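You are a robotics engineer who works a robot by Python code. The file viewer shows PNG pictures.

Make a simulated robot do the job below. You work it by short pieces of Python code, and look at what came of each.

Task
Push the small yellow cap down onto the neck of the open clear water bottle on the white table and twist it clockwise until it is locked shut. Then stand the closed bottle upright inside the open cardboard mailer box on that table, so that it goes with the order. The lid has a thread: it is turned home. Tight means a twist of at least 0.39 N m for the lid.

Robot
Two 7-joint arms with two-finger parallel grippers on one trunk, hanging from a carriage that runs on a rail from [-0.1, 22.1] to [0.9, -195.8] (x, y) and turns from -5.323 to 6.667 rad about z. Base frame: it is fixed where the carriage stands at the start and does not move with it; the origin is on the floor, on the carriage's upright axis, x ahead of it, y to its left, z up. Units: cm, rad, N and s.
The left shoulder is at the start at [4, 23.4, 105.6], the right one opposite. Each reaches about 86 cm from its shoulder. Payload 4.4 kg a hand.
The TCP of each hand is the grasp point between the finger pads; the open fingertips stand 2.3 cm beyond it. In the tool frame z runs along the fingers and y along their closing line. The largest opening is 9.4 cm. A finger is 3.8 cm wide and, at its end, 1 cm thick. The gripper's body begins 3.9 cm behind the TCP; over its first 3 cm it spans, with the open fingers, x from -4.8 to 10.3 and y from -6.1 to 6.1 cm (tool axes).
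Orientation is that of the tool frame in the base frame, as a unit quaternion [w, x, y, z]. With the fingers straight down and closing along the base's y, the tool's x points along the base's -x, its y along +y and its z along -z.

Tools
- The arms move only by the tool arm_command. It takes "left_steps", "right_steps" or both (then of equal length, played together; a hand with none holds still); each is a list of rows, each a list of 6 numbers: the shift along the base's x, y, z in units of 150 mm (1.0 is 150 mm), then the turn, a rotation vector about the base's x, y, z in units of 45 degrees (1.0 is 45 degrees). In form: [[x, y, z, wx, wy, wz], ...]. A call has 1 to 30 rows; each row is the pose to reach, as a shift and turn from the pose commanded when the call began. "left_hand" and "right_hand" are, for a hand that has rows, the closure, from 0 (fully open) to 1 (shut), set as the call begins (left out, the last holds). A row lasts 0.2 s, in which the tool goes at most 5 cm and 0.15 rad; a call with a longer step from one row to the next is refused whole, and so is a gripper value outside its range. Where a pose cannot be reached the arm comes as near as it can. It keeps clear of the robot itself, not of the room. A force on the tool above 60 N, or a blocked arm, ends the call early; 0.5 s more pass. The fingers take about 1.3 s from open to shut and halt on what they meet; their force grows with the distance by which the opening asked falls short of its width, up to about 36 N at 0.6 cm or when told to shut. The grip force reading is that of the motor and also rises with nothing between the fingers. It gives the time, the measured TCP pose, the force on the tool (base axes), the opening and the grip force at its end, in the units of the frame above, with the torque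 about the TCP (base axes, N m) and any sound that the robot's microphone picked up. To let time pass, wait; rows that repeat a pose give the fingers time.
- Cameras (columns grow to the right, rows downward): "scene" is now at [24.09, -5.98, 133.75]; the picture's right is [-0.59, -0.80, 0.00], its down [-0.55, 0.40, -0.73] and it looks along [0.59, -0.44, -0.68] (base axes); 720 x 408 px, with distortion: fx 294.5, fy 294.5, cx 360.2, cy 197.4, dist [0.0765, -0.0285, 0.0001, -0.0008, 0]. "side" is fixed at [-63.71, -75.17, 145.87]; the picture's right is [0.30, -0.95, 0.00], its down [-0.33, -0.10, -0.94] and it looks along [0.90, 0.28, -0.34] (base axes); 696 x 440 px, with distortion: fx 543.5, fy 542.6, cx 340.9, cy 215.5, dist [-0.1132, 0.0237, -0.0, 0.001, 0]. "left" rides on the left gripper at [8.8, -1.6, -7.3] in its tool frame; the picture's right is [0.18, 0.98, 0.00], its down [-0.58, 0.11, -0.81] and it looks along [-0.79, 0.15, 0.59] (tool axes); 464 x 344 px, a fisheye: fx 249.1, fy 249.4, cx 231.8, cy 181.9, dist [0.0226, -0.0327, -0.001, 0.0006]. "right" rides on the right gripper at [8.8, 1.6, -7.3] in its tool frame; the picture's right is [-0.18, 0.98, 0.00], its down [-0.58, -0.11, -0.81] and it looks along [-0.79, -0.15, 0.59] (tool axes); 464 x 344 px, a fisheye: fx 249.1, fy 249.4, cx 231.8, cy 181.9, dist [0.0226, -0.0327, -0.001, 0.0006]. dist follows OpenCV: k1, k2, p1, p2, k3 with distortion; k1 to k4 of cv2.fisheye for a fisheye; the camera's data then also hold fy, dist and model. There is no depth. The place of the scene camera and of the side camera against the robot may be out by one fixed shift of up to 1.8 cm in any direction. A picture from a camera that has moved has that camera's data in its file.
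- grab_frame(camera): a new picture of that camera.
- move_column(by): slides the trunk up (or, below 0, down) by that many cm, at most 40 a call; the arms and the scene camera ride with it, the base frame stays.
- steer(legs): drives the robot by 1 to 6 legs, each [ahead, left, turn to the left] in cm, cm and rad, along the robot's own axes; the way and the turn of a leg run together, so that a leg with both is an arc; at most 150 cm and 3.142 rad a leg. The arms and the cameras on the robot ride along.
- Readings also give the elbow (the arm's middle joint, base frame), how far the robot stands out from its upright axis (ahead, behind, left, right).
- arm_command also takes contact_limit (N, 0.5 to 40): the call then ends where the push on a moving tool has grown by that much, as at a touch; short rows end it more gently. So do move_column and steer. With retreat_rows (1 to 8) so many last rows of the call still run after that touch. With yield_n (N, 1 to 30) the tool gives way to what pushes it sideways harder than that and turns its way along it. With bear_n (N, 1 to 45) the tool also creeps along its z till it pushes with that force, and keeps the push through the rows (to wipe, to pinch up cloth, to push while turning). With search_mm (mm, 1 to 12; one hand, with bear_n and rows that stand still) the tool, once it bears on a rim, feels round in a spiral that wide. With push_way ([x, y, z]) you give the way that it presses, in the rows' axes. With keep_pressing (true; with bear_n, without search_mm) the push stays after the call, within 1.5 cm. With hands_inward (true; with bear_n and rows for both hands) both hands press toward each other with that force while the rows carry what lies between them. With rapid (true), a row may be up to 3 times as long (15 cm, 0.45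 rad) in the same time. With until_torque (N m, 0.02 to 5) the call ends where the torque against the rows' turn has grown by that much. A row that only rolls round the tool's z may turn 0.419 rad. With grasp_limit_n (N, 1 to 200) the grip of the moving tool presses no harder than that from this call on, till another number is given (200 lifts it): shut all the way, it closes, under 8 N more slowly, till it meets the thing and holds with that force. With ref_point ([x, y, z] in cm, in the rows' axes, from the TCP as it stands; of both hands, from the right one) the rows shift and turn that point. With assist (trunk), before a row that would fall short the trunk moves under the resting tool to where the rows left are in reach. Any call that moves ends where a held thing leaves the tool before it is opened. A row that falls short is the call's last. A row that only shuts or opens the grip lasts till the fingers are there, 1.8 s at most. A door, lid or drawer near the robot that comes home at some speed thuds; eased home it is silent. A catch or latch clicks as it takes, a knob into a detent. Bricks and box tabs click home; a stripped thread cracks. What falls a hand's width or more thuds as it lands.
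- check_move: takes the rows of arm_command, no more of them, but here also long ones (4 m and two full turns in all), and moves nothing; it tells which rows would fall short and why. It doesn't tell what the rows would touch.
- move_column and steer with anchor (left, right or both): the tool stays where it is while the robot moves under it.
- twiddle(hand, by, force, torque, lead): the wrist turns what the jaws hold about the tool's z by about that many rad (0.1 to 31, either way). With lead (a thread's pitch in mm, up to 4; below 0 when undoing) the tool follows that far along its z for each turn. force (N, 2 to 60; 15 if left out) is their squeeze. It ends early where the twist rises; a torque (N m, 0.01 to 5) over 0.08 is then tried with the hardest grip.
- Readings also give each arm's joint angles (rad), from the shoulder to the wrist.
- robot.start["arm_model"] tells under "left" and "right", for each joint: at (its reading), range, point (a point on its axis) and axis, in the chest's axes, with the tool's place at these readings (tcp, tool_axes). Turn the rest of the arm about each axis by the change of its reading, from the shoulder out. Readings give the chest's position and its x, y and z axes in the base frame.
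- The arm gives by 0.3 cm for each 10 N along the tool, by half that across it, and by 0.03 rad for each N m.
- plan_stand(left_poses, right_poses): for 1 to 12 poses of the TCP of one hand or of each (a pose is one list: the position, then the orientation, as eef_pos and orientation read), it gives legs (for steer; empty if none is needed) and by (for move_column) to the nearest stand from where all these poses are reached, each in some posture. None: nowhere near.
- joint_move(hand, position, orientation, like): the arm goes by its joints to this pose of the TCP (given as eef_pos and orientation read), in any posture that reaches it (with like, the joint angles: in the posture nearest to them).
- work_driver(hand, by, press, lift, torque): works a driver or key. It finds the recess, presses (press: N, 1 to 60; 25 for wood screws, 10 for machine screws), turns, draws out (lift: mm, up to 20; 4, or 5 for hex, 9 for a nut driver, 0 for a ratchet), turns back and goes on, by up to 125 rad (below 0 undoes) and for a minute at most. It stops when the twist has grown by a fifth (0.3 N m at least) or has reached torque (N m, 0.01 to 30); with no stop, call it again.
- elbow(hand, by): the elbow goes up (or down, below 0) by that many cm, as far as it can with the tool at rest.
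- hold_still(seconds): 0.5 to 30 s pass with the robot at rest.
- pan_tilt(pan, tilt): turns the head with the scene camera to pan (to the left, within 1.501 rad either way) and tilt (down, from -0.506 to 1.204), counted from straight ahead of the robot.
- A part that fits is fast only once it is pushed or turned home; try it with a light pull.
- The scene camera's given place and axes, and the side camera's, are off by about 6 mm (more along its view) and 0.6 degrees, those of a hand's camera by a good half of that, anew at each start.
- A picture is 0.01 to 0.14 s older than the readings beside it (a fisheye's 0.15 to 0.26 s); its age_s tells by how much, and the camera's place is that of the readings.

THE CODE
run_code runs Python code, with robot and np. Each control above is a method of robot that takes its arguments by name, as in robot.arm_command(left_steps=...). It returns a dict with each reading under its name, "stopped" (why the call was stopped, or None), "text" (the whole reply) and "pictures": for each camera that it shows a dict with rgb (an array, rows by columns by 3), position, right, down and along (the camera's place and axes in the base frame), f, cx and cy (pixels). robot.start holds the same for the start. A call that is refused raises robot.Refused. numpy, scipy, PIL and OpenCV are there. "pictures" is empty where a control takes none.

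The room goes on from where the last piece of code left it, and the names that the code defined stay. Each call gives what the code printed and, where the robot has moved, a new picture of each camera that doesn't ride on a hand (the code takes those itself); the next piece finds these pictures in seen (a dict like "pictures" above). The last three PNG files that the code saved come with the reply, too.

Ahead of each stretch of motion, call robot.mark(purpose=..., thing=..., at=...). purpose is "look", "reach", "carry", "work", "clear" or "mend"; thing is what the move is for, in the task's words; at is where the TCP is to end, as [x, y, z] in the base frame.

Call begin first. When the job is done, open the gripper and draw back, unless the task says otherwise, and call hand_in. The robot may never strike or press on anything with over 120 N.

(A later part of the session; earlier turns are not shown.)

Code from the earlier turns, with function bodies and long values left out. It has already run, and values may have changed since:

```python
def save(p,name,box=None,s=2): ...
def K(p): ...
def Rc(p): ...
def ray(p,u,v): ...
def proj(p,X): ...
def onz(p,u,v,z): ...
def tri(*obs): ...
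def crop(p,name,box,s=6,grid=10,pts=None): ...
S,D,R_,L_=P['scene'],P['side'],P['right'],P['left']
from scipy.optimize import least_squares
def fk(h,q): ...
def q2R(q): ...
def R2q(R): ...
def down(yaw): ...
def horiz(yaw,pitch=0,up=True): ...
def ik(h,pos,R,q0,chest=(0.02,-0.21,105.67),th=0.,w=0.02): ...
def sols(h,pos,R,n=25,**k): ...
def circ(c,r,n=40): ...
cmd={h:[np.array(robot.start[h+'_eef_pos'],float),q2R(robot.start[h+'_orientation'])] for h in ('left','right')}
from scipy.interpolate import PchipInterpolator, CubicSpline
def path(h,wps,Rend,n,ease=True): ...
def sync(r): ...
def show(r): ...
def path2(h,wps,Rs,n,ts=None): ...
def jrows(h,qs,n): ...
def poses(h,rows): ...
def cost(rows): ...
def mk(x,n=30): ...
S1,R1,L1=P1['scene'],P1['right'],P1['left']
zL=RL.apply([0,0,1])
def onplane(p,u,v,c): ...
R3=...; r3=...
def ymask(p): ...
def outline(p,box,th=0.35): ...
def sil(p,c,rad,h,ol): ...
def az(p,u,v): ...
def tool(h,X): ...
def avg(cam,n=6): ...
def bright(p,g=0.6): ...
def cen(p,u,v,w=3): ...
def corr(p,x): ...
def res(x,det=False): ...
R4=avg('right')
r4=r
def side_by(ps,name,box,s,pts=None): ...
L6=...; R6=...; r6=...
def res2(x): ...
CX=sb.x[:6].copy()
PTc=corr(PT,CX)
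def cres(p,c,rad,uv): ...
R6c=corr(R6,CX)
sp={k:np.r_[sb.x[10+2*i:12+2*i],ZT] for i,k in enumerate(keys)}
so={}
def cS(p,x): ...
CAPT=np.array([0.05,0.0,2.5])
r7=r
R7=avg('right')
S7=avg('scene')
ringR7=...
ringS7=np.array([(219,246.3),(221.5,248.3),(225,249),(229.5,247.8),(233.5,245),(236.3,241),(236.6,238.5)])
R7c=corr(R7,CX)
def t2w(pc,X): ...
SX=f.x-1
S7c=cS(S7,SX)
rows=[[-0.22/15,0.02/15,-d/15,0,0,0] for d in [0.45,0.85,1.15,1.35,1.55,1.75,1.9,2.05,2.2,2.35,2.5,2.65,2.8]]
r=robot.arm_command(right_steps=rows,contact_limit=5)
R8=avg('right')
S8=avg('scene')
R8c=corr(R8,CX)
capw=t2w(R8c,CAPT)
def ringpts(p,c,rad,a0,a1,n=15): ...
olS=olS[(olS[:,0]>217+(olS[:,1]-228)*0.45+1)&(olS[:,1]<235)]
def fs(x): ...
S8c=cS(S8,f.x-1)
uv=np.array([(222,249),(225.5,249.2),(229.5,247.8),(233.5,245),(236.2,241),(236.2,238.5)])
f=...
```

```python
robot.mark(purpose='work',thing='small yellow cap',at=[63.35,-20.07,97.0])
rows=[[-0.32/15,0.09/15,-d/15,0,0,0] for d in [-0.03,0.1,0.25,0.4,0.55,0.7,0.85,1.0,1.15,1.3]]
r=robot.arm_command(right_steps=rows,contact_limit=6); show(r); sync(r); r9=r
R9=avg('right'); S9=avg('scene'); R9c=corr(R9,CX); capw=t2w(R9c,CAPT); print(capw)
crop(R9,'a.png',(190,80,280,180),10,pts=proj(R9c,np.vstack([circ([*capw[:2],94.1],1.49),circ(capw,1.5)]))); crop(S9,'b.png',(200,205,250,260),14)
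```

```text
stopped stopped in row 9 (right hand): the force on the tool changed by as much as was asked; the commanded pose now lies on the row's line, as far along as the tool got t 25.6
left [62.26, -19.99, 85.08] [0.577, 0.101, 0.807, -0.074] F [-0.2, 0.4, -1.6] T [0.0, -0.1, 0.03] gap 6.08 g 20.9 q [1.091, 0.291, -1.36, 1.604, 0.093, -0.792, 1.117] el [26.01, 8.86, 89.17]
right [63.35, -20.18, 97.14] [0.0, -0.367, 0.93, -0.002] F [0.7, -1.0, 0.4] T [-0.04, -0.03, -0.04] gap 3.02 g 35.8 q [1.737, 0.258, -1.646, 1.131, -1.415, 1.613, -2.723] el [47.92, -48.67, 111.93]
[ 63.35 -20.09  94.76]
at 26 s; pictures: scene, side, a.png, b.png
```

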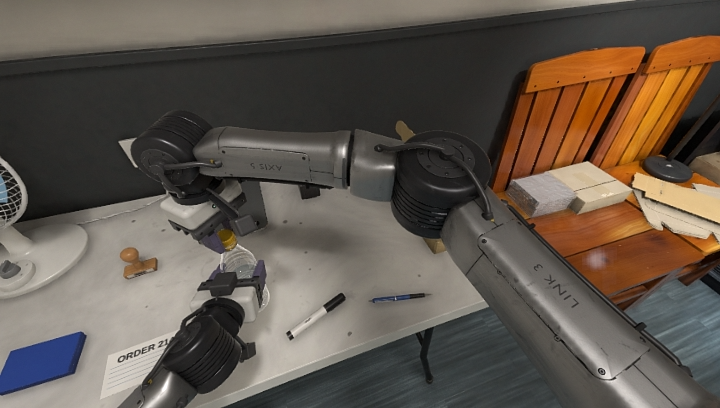

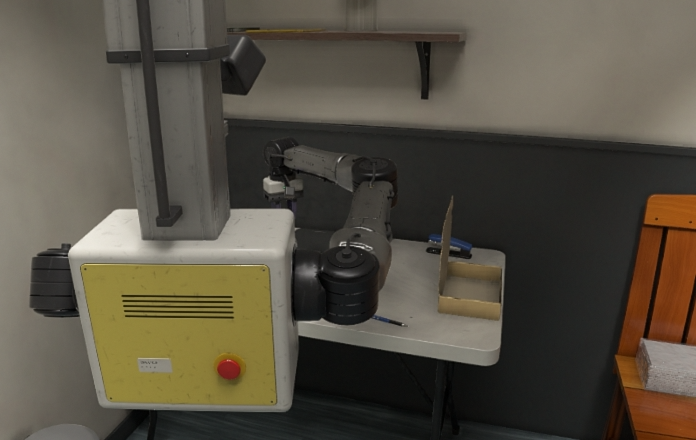

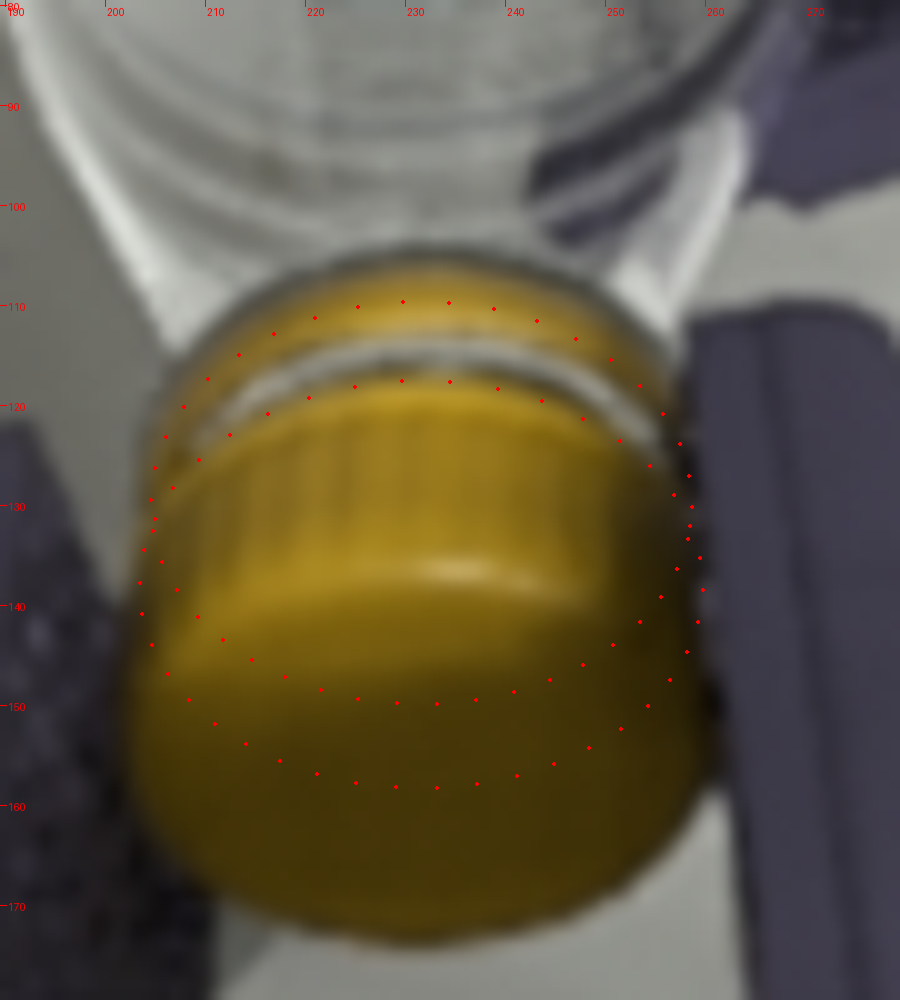

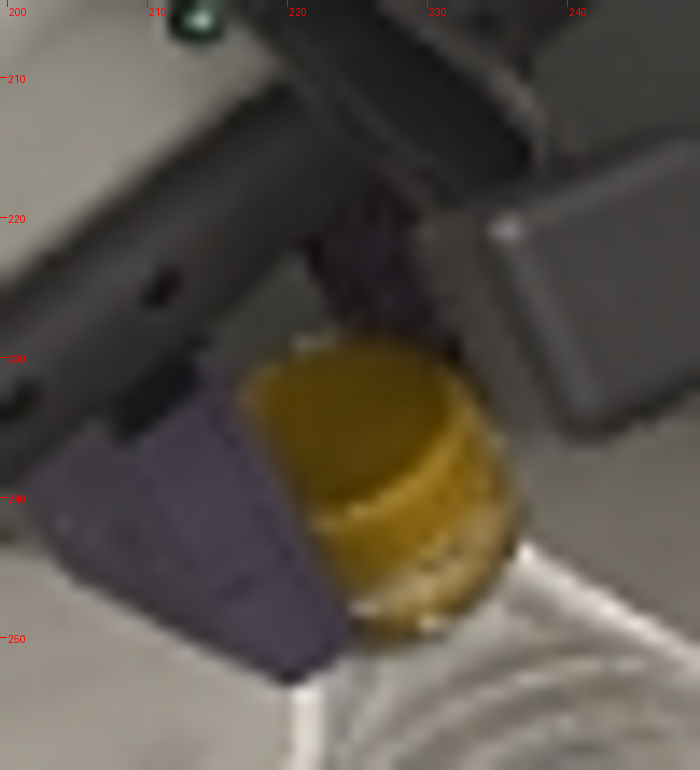

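```python
ang=np.cumsum([0.12,0.22]+[0.3]*9+[0.24,0.18]+[0.12]*17); print(ang[-1],len(ang))
rows=[[0,0,0,0,0,float(-a/(np.pi/4))] for a in ang]
tx=robot.check_move(right_steps=rows)['text']; print(tx)
if tx.startswith('every'):
    robot.mark(purpose='work',thing='small yellow cap',at=[63.35,-20.15,96.8])
    r=robot.arm_command(right_steps=rows,bear_n=7,until_torque=0.25); show(r); sync(r); r10=r; print(r['text'][-700:])
    R10=avg('right'); S10=avg('scene'); L10=avg('left',2)
    crop(R10,'a.png',(190,80,280,180),10); crop(S10,'b.png',(170,160,330,340),5); side_by([L6,L10],'c.png',(130,0,370,240),3)
```

```text
5.500000000000001 30
every row is in reach
stopped stopped in row 23 (right hand): the torque grew by the amount asked; the commanded pose is now the measured one t 30.6
left [62.32, -19.82, 85.07] [0.577, 0.099, 0.808, -0.071] F [1.4, 0.2, -0.6] T [0.02, 0.0, 0.37] gap 6.08 g 20.7 q [1.091, 0.291, -1.36, 1.606, 0.094, -0.799, 1.117] el [26.01, 8.86, 89.17]
right [63.26, -20.16, 96.85] [0.001, 0.968, -0.252, 0.0] F [-0.7, 0.0, 0.3] T [0.02, 0.07, -0.33] gap 3.02 g 36.1 q [1.822, 0.244, -1.822, 1.133, -1.271, 1.511, 1.658] el [46.97, -48.87, 114.07]
0.001, 0.968, -0.252, 0.0]
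right_ft_force: [-0.7, 0.0, 0.3]
right_ft_torque: [0.02, 0.07, -0.33]
right_finger_gap: 3.02
right_grasp_force: 36.1
right_joint angles: [1.822, 0.244, -1.822, 1.133, -1.271, 1.511, 1.658]
right_elbow: [46.97, -48.87, 114.07]
right joints allow a turn about the tool's z of: [1.396, -4.538]
trunk travel left (down, up): [-27.4, 49.6]
robot x, y, heading: [-0.1, -31.88, 0.302]
stands out: [71.0, 9.4, 38.2, 37.5]
chest position: [0.17, -32.14, 105.63]
chest axes: [[0.9549, 0.2968, 0.0], [-0.2968, 0.9549, 0.0], [0.0, 0.0, 1.0]]
head pan, tilt: [-0.637, 0.745]
stopped in row 23 (right hand): the torque grew by the amount asked; the commanded pose is now the measured one
at 31 s; pictures: scene, side, a.png, b.png, c.png
```

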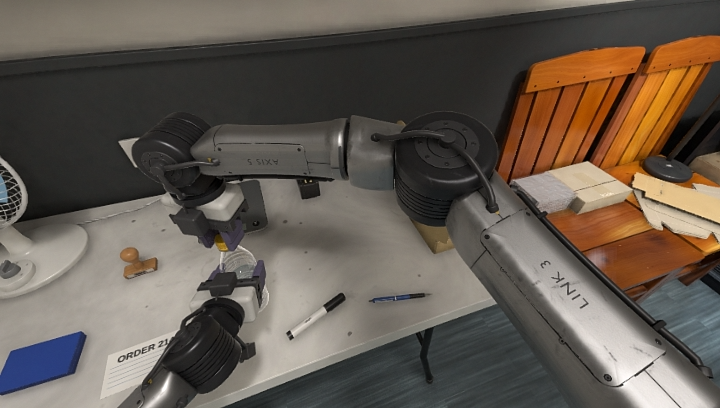

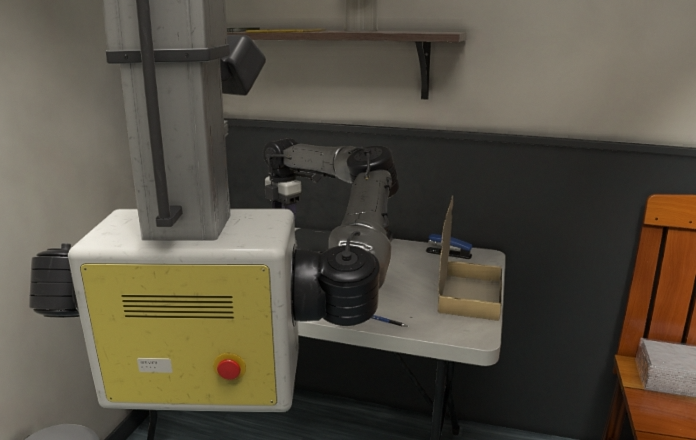

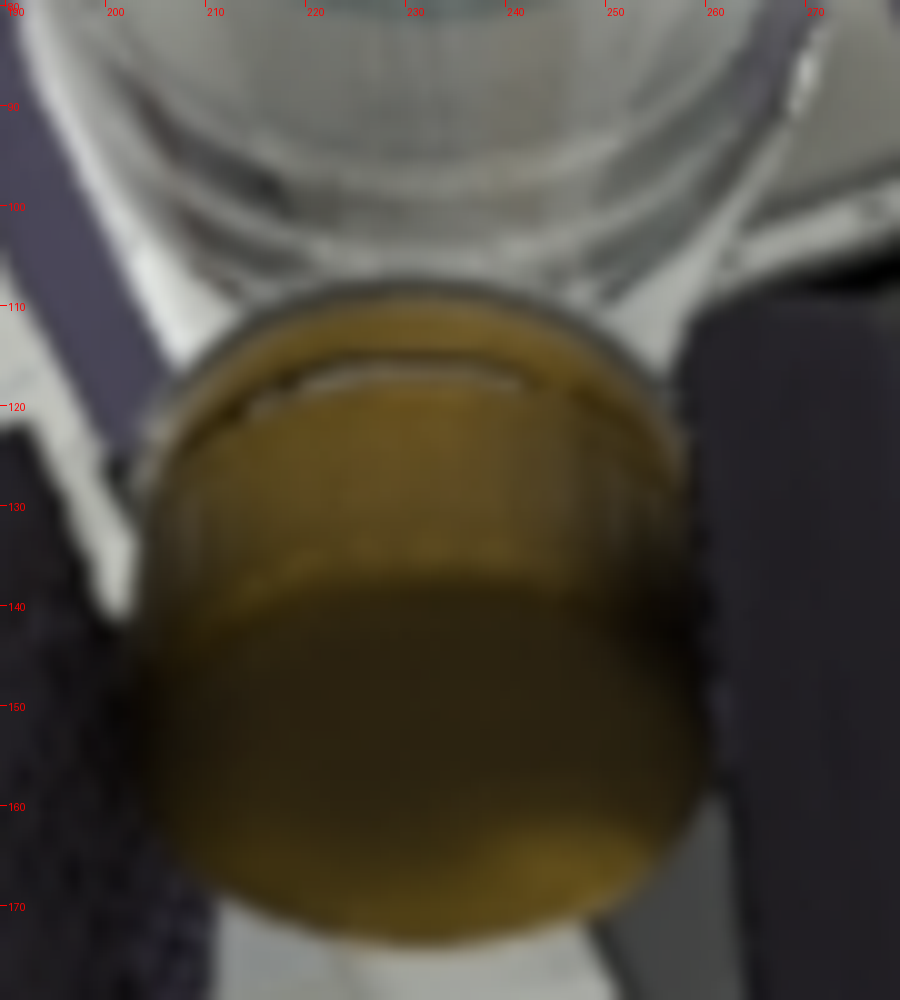

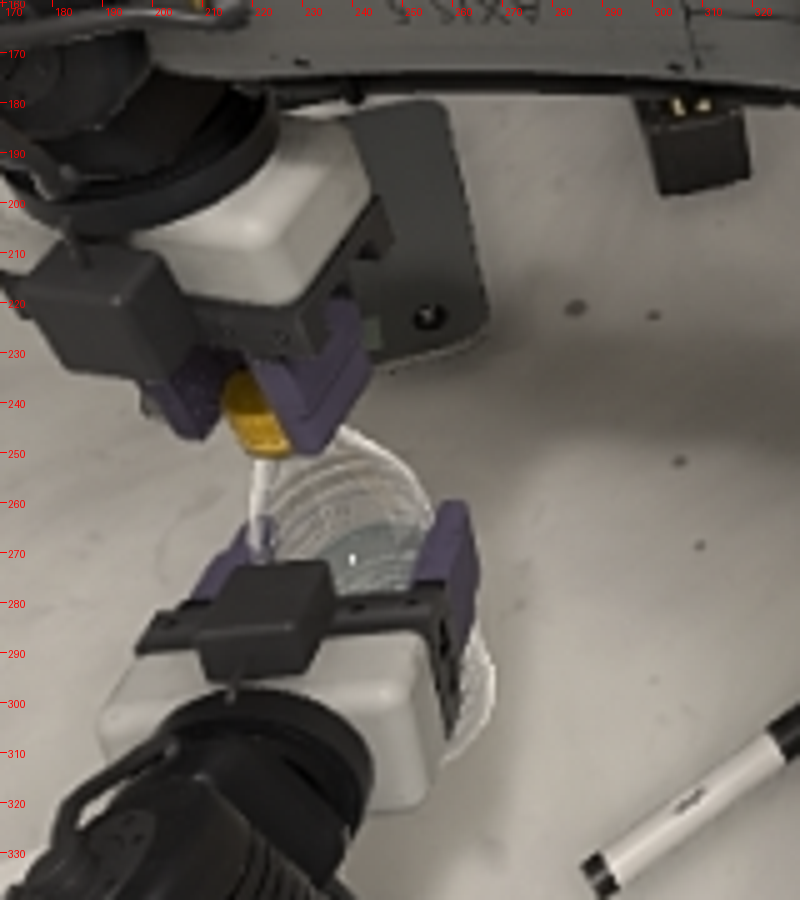

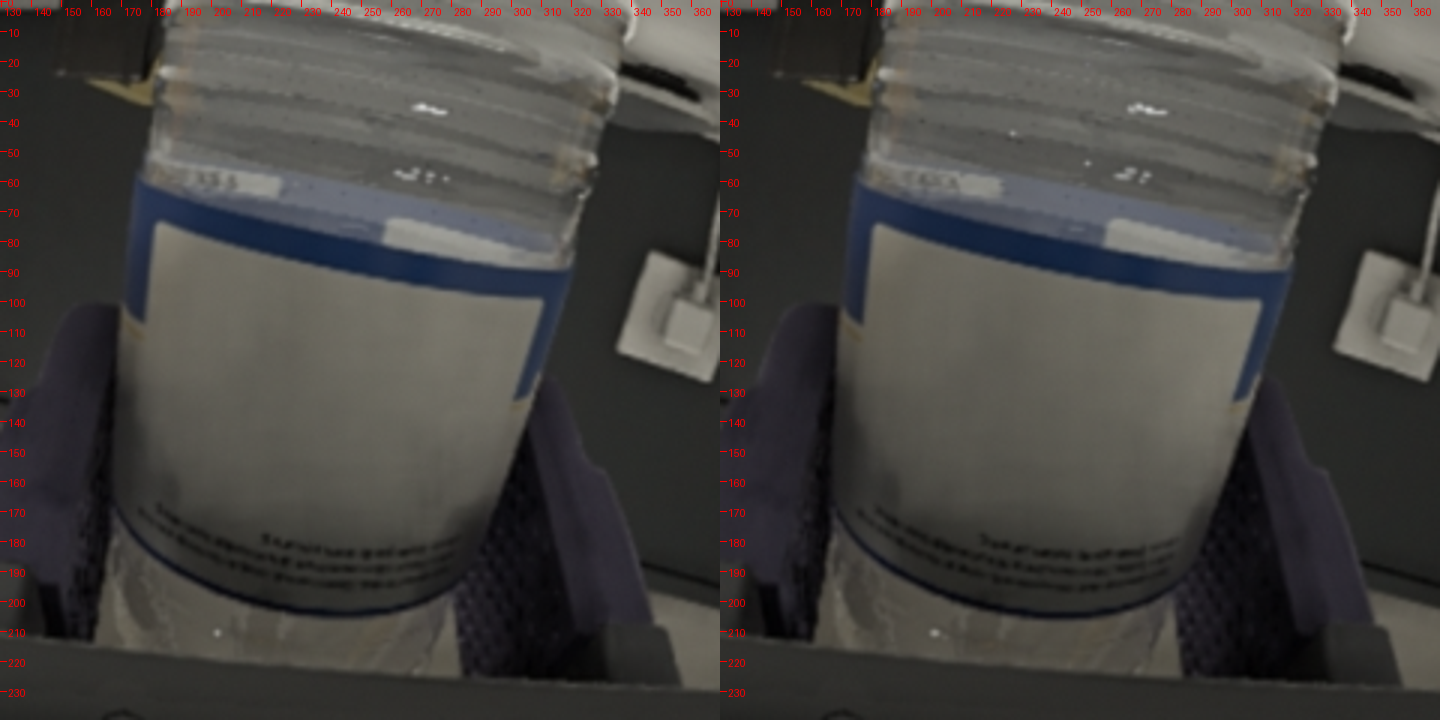

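```python
ang=[0.03,0.06,0.08,0.10,0.12,0.135,0.15]
rows=[[0,0,0,0,0,float(-a/(np.pi/4))] for a in ang]
robot.mark(purpose='work',thing='small yellow cap',at=[63.3,-20.15,96.8])
r=robot.arm_command(right_steps=rows,bear_n=5,until_torque=0.95); show(r); sync(r); r11=r; print(r['text'][-250:])
```

```text
stopped None t 33.1
left [62.3, -19.79, 85.07] [0.576, 0.11, 0.806, -0.078] F [0.2, 2.5, -1.6] T [0.08, -0.04, -0.47] gap 6.08 g 21.1 q [1.098, 0.3, -1.367, 1.606, 0.113, -0.77, 1.103] el [26.17, 9.22, 89.65]
right [63.24, -20.17, 96.84] [0.0, 0.95, -0.311, 0.0] F [-1.0, 0.1, 3.6] T [-0.02, 0.02, 0.53] gap 3.02 g 35.8 q [1.826, 0.246, -1.827, 1.136, -1.265, 1.506, 1.782] el [47.32, -48.71, 114.23]
.4, 49.6]
robot x, y, heading: [-0.1, -31.88, 0.302]
stands out: [69.8, 9.4, 38.5, 37.6]
chest position: [0.19, -32.12, 105.64]
chest axes: [[0.9549, 0.2968, 0.0002], [-0.2968, 0.9549, 0.0002], [-0.0002, -0.0002, 1.0]]
head pan, tilt: [-0.637, 0.745]
at 33 s; pictures: scene, side
```

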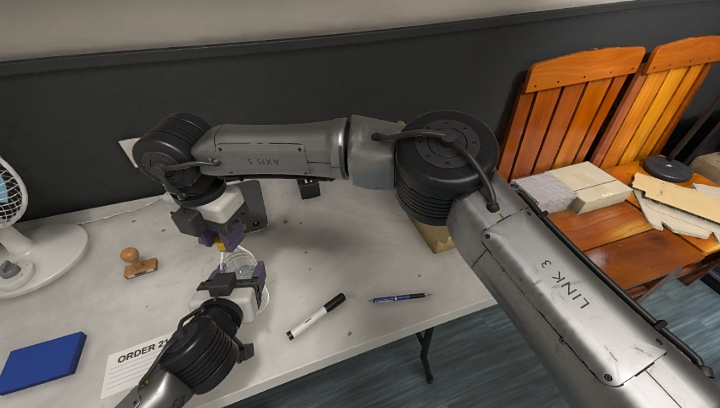

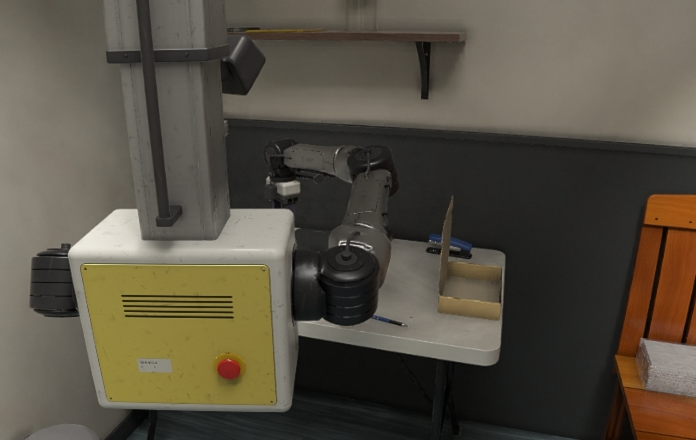

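```python
rows=[[0,0,0,0,0,float(-a/(np.pi/4))] for a in [0.02,0.04,0.06]]
r=robot.arm_command(right_steps=rows); show(r); sync(r); r12=r; print([l for l in r['text'].split('\n') if 'sound' in l or 'heard' in l])
R12=avg('right'); L12=avg('left',2)
crop(bright(R12),'a.png',(190,80,280,180),8); side_by([L10,L12],'c.png',(130,0,370,240),3)
R1c=corr(R1,CX); R0c=corr(R_,CX)
print('box base',onz(R1c,175,63,73.9),onz(R1c,103,66,73.9),onz(R0c,134,121,73.9),onz(R0c,86.5,134.5,73.9),onz(R0c,168.3,174,73.9))
print('rim',tri((R1c,97.5,78),(R0c,82,146)),'lid top',tri((R1c,168.5,229),(cS(S1,SX),399,121),(D,451.7,195)))
crop(R1,'b.png',(80,50,200,240),5)
```

```text
stopped None t 33.9
left [62.29, -19.79, 85.07] [0.575, 0.112, 0.806, -0.079] F [0.3, 2.1, -0.7] T [0.11, 0.0, -0.59] gap 6.08 g 20.9 q [1.1, 0.3, -1.368, 1.606, 0.115, -0.766, 1.101] el [26.17, 9.22, 89.65]
right [63.22, -20.18, 96.83] [0.001, 0.941, -0.338, 0.0] F [-0.8, -1.0, 3.8] T [0.0, 0.0, 0.6] gap 3.02 g 35.8 q [1.827, 0.246, -1.833, 1.14, -1.262, 1.503, 1.838] el [47.03, -48.57, 114.29]
[]
box base [ 62.   -63.36  73.9 ] [ 62.49 -79.49  73.9 ] [ 62.23 -63.42  73.9 ] [ 62.64 -79.71  73.9 ] [ 84.22 -62.59  73.9 ]
rim (array([ 62.43, -78.63,  78.94]), [0.13, 0.13]) lid top (array([ 84.86, -61.97,  99.11]), [0.4, 0.2, 0.2])
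at 34 s; pictures: scene, side, a.png, c.png, b.png
```

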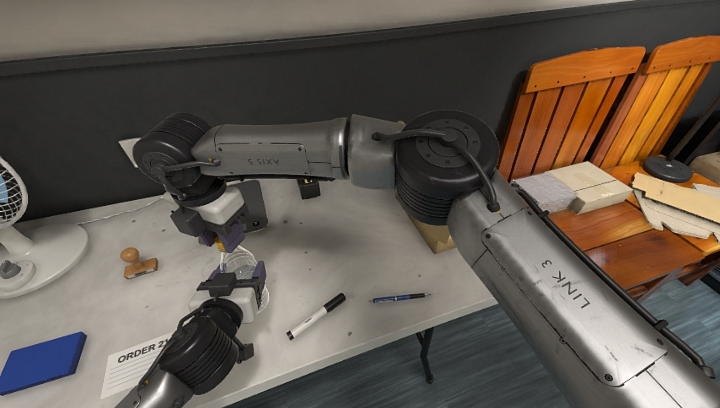

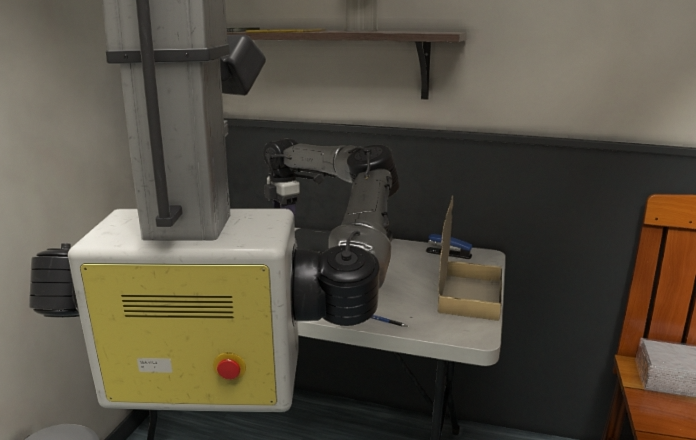

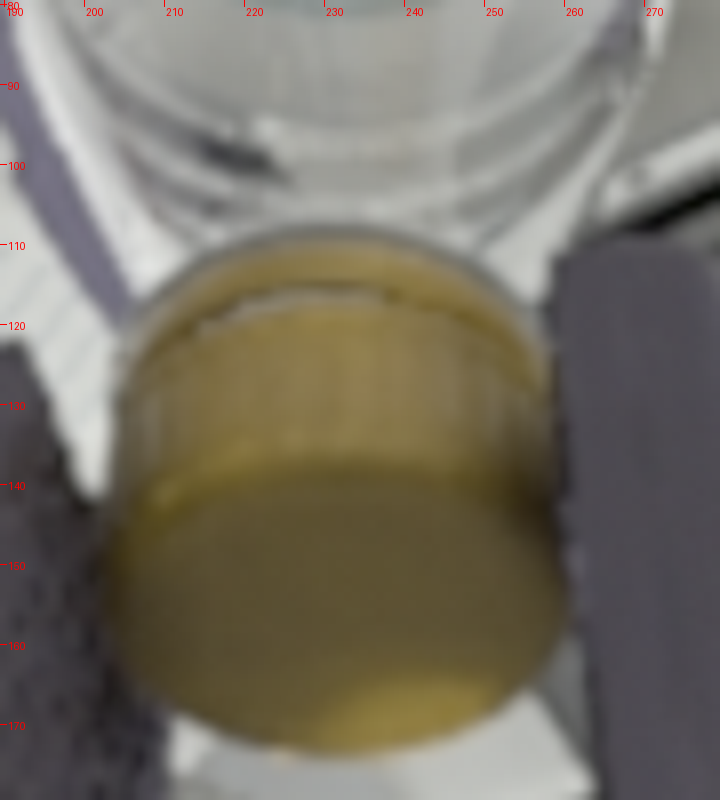

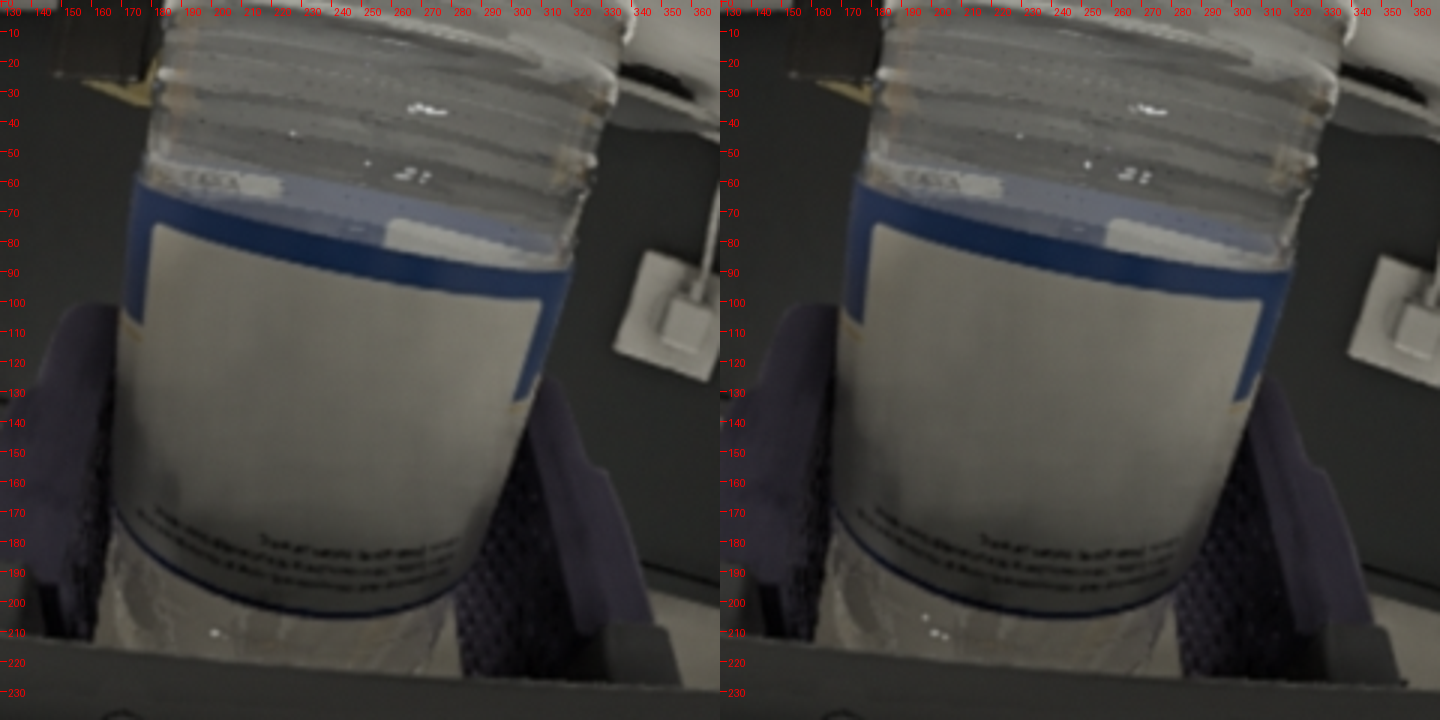

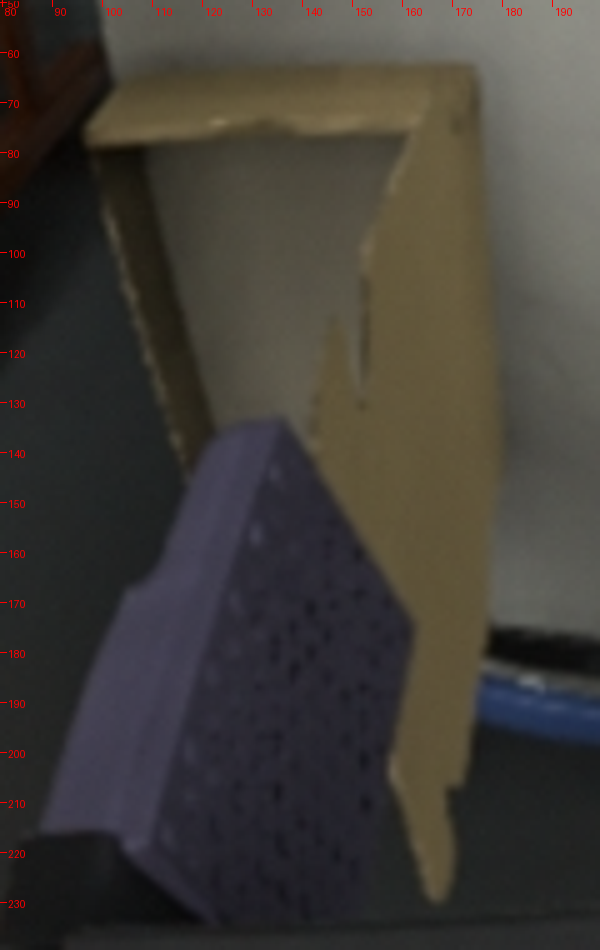

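```python
pl=cmd['left'][0]; lend=np.array([48,-12,93.])
lr=[[0.]*6]+path('left',[pl-7*zL,lend],None,7)
def spath(h,wps,n):
    p0=cmd[h][0]; W=np.vstack([p0]+wps); d=np.r_[0,np.cumsum(np.linalg.norm(np.diff(W,axis=0),axis=1))]; d/=d[-1]
    v=np.minimum(1,np.minimum(np.arange(1,n+1),np.arange(n,0,-1))/6.); s=np.cumsum(v)/v.sum()
    return np.c_[(PchipInterpolator(d,W)(s)-p0)/15,np.zeros((n,3))].tolist()
wps=[[62.9,-21.3,100],[60.5,-29,104],[55.5,-46,105.3],[53,-60,105.3],[55,-68.3,105.3],[62,-71.2,105.3],[72,-71.2,104]]
rr=spath('right',wps,30)
t1=robot.check_move(left_steps=lr)['text']; t2=robot.check_move(right_steps=rr[1:]+path('right',[[72,-71.2,96.5]],None,1))['text']; print(t1,t2)
pr,_=poses('right',rr); print('clear of lid edge',np.linalg.norm(pr[:,:2]-[60,-63],axis=1).min())
if t1.startswith('every') and t2.startswith('every'):
    robot.mark(purpose='clear',thing='closed water bottle',at=lend.tolist())
    r=robot.arm_command(left_steps=lr,left_hand=0); show(r); sync(r)
    if r['stopped'] is None:
        Ra=avg('right',2)
        robot.mark(purpose='carry',thing='closed water bottle',at=[72,-71.2,97.1])
        r=robot.arm_command(right_steps=spath('right',wps,30)); show(r); sync(r)
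        R13=avg('right',2); side_by([Ra,R13],'a.png',(60,0,400,230),2.2); crop(avg('side',2),'b.png',(390,130,560,340),5); crop(avg('scene',2),'c.png',(370,100,540,270),5)
```

```text
every row is in reach every row is in reach
clear of lid edge 6.649842131558453
stopped None t 36.7
left [47.94, -12.25, 93.05] [0.575, 0.102, 0.808, -0.078] F [0.0, 0.1, 0.1] T [0.0, 0.02, -0.01] gap 9.4 g 0.1 q [1.121, 0.679, -1.293, 2.224, 0.237, -1.037, 1.124] el [17.85, 20.2, 92.79]
right [63.25, -20.19, 96.83] [0.0, 0.938, -0.346, 0.0] F [-0.4, 0.6, 2.8] T [-0.02, 0.03, 0.01] gap 3.02 g 35.2 q [1.829, 0.246, -1.833, 1.138, -1.26, 1.503, 1.857] el [47.03, -48.57, 114.29]
stopped None t 43.1
left [47.94, -12.23, 93.02] [0.575, 0.102, 0.808, -0.077] F [0.4, 0.3, -0.3] T [-0.01, 0.01, -0.02] gap 9.4 g 0.1 q [1.122, 0.679, -1.293, 2.224, 0.237, -1.037, 1.124] el [17.85, 20.2, 92.79]
right [71.91, -71.13, 103.73] [0.002, 0.938, -0.347, -0.001] F [-0.2, -0.1, -2.8] T [-0.02, -0.02, -0.01] gap 3.02 g 36.4 q [1.981, 0.995, -1.868, 0.944, -1.424, 1.745, 0.939] el [40.13, -75.41, 113.89]
at 43 s; pictures: scene, side, a.png, b.png, c.png
```

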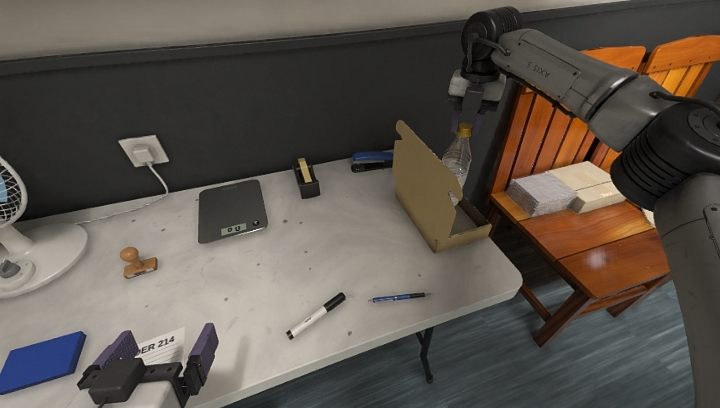

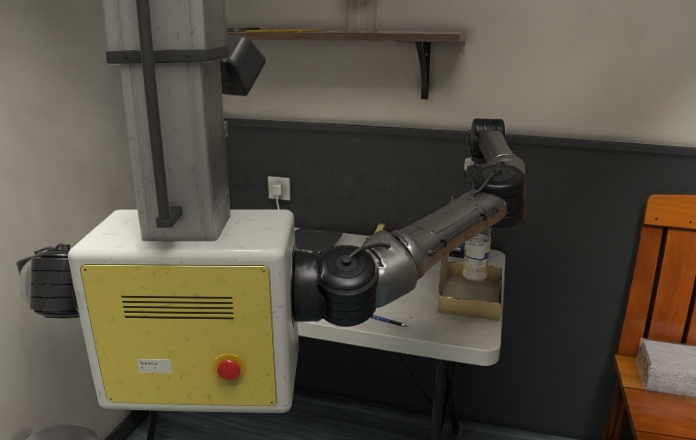

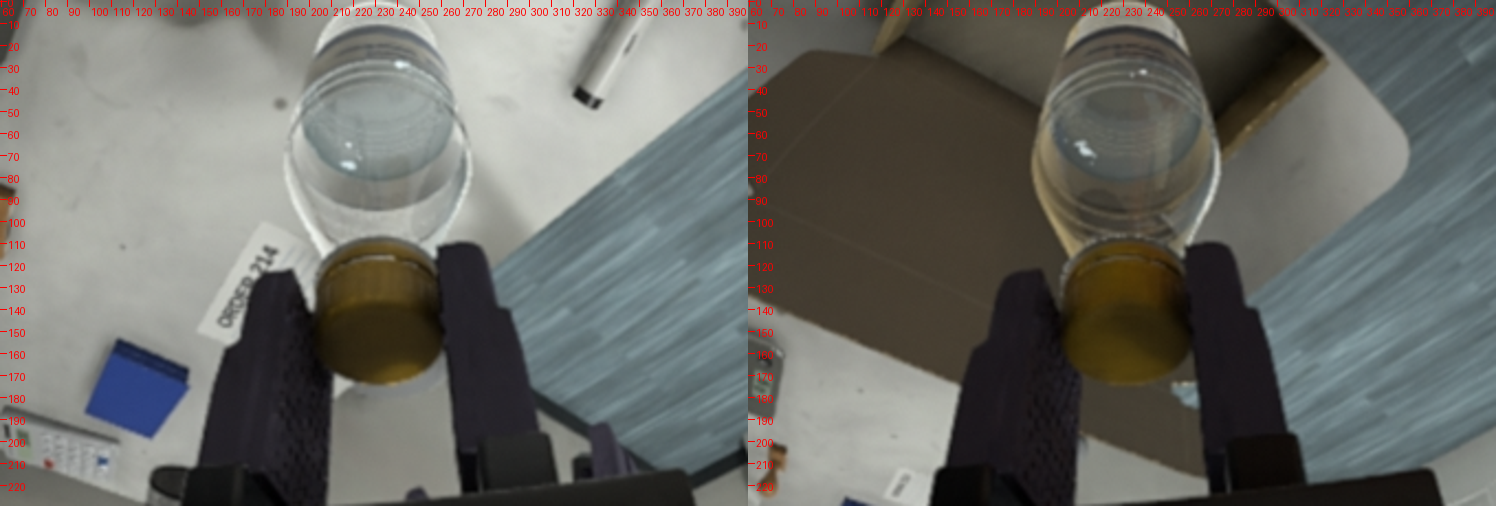

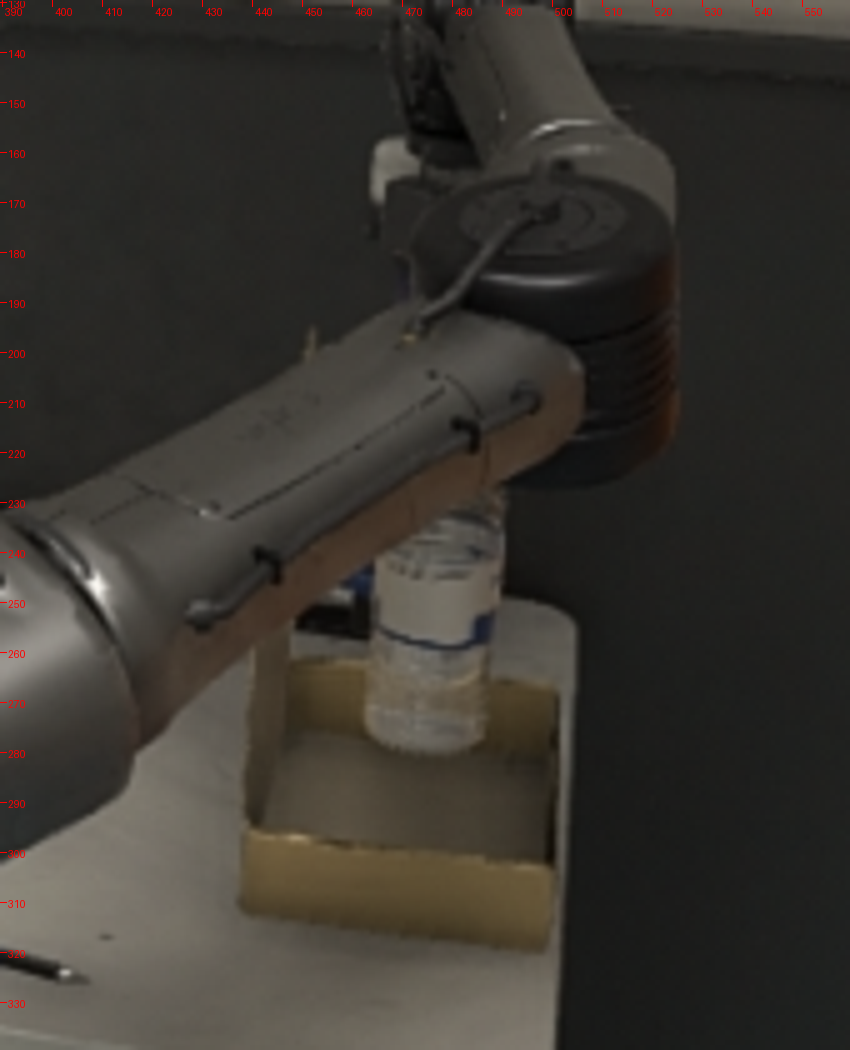

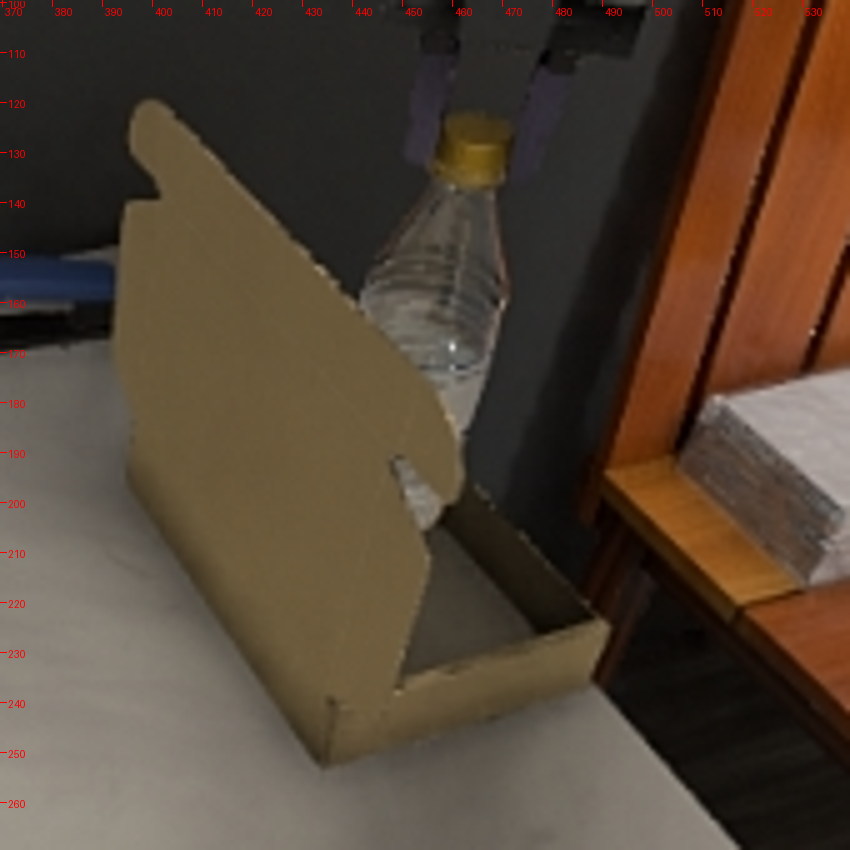

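```python
robot.mark(purpose='carry',thing='closed water bottle',at=[71.9,-71.1,97.1])
rows=[[0,0,-d/15,0,0,0] for d in [1.5,3.5,5.5,5.9,6.15,6.35,6.5,6.65,6.8,6.95,7.1,7.25]]
r=robot.arm_command(right_steps=rows,contact_limit=4); show(r); sync(r)
R14=avg('right',2); side_by([Ra,R14],'a.png',(60,0,400,230),2.2); crop(avg('side',2),'b.png',(390,130,560,340),5)
```

```text
stopped stopped in row 11 (right hand): the force on the tool changed by as much as was asked; the commanded pose now lies on the row's line, as far along as the tool got t 47.4
left [47.94, -12.24, 93.01] [0.575, 0.102, 0.808, -0.078] F [0.1, 0.3, 0.0] T [0.0, 0.01, 0.02] gap 9.4 g 0.1 q [1.121, 0.679, -1.295, 2.222, 0.234, -1.035, 1.124] el [17.85, 20.2, 92.79]
right [72.01, -71.07, 96.98] [0.002, 0.938, -0.347, -0.001] F [-0.4, 0.3, -2.9] T [-0.01, 0.03, -0.01] gap 3.02 g 35.8 q [1.888, 1.04, -1.899, 1.028, -1.41, 1.611, 0.974] el [39.99, -76.54, 111.33]
at 47 s; pictures: scene, side, a.png, b.png
```

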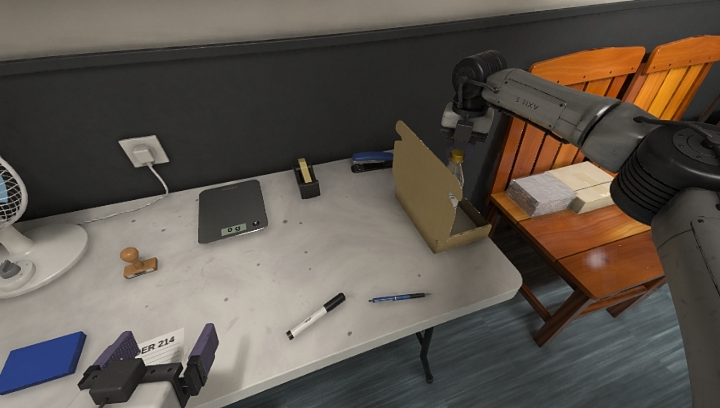

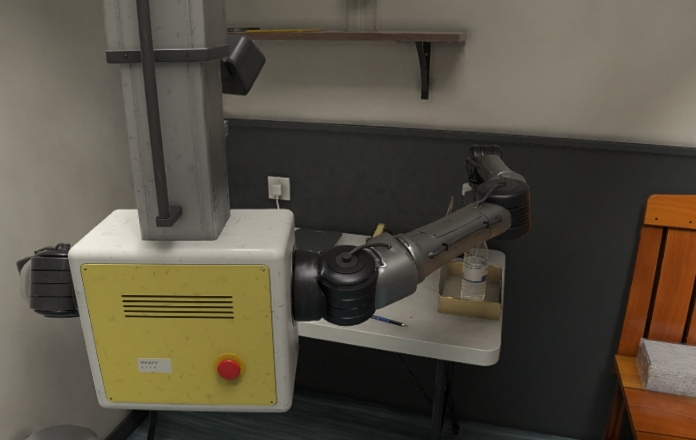

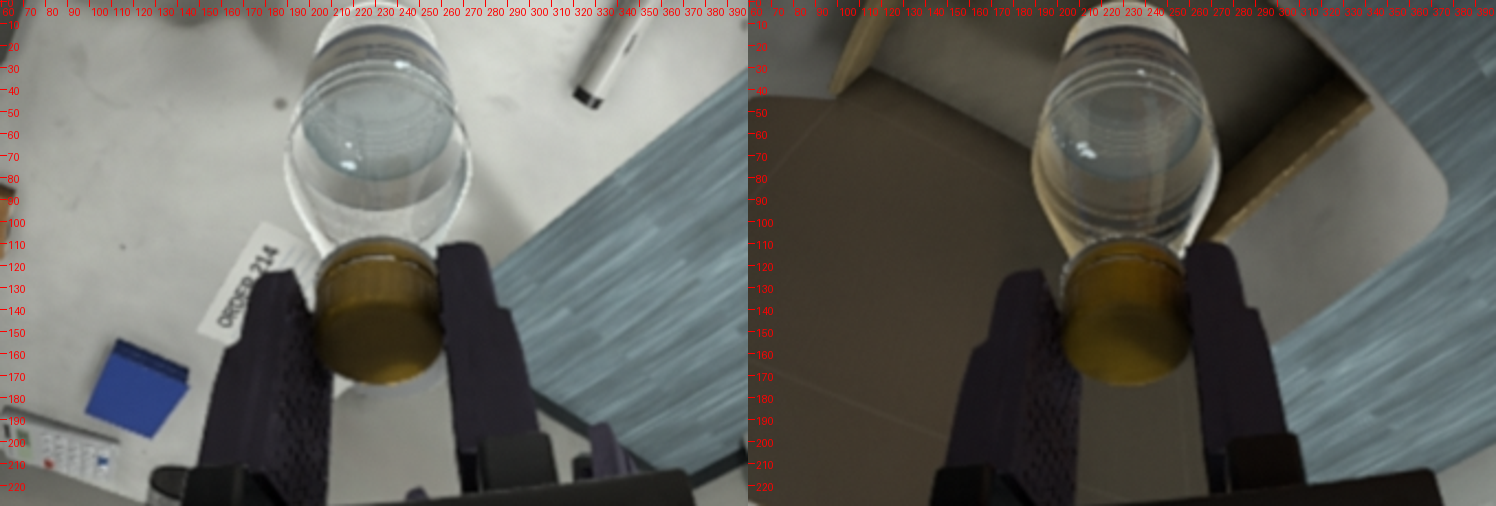

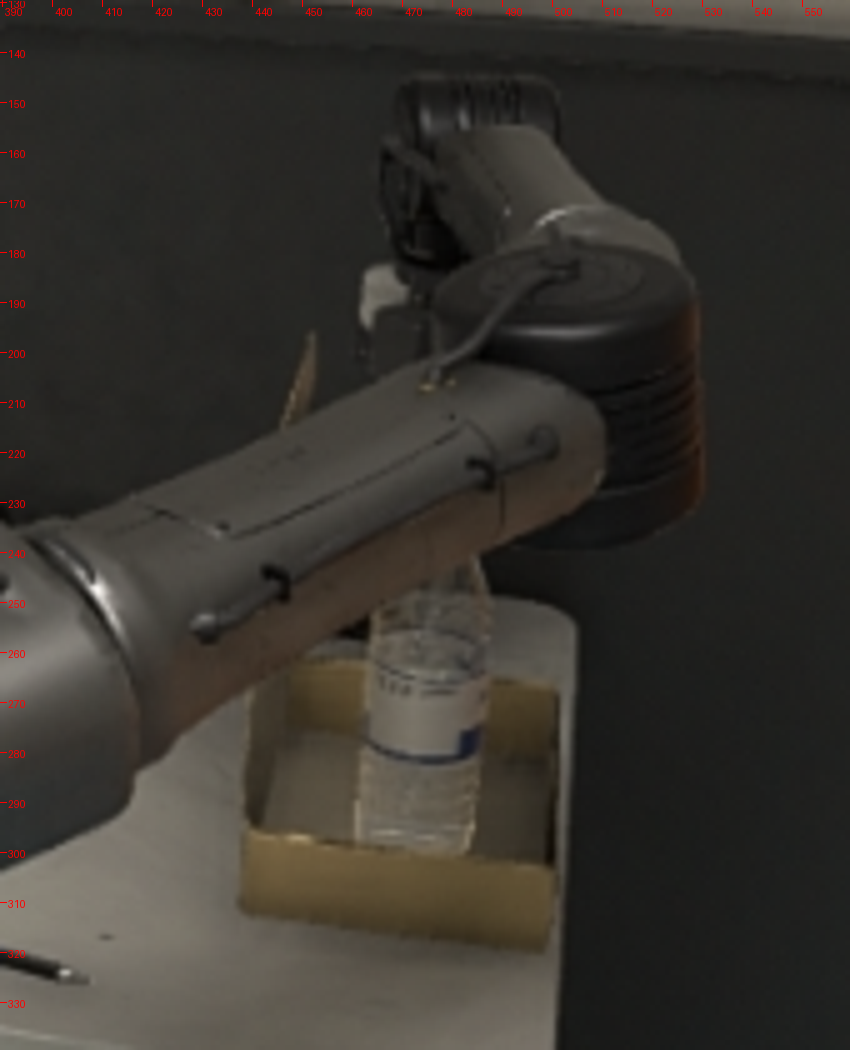

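```python
robot.mark(purpose='clear',thing='closed water bottle',at=[52,-62,109])
r=robot.arm_command(right_steps=[[0,0,-0.13/15,0,0,0]]*2,right_hand=0.25); show(r); sync(r)
p=cmd['right'][0]
rr=path('right',[p+[0,0,4.5],p+[-5,0.5,10],[52,-62,109]],None,11)
tx=robot.check_move(right_steps=rr)['text']; print(tx)
if r['right_finger_gap']>4.5 and tx.startswith('every'):
    r=robot.arm_command(right_steps=rr,right_hand=0); show(r); sync(r)
    Df=avg('side',3); Sf=avg('scene',3)
    side_by([D,Df],'b.png',(400,160,540,340),5); side_by([S1,Sf],'c.png',(370,100,520,270),4.5)
```

```text
stopped None t 48.4
left [47.96, -12.25, 93.02] [0.575, 0.102, 0.808, -0.078] F [-1.1, 0.2, 0.1] T [-0.01, -0.03, 0.02] gap 9.4 g 0.1 q [1.119, 0.679, -1.295, 2.222, 0.234, -1.035, 1.124] el [17.85, 20.2, 92.79]
right [72.0, -71.03, 96.97] [0.002, 0.938, -0.347, -0.001] F [-0.6, 0.1, 1.4] T [0.01, -0.03, 0.03] gap 7.04 g 0.0 q [1.887, 1.042, -1.899, 1.028, -1.41, 1.609, 0.976] el [39.65, -76.74, 111.51]
every row is in reach
stopped None t 51.2
left [47.96, -12.25, 93.03] [0.575, 0.102, 0.808, -0.078] F [-1.0, 0.3, 0.9] T [-0.02, -0.01, -0.04] gap 9.4 g 0.1 q [1.119, 0.679, -1.295, 2.222, 0.232, -1.033, 1.124] el [18.04, 20.07, 92.97]
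right [51.93, -62.01, 109.02] [0.002, 0.938, -0.348, -0.001] F [-0.8, 0.3, 0.2] T [-0.01, 0.03, 0.03] gap 9.4 g 0.0 q [2.231, 1.314, -1.773, 1.892, -1.267, 1.932, 1.627] el [31.47, -84.11, 113.05]
at 51 s; pictures: scene, side, b.png, c.png
```

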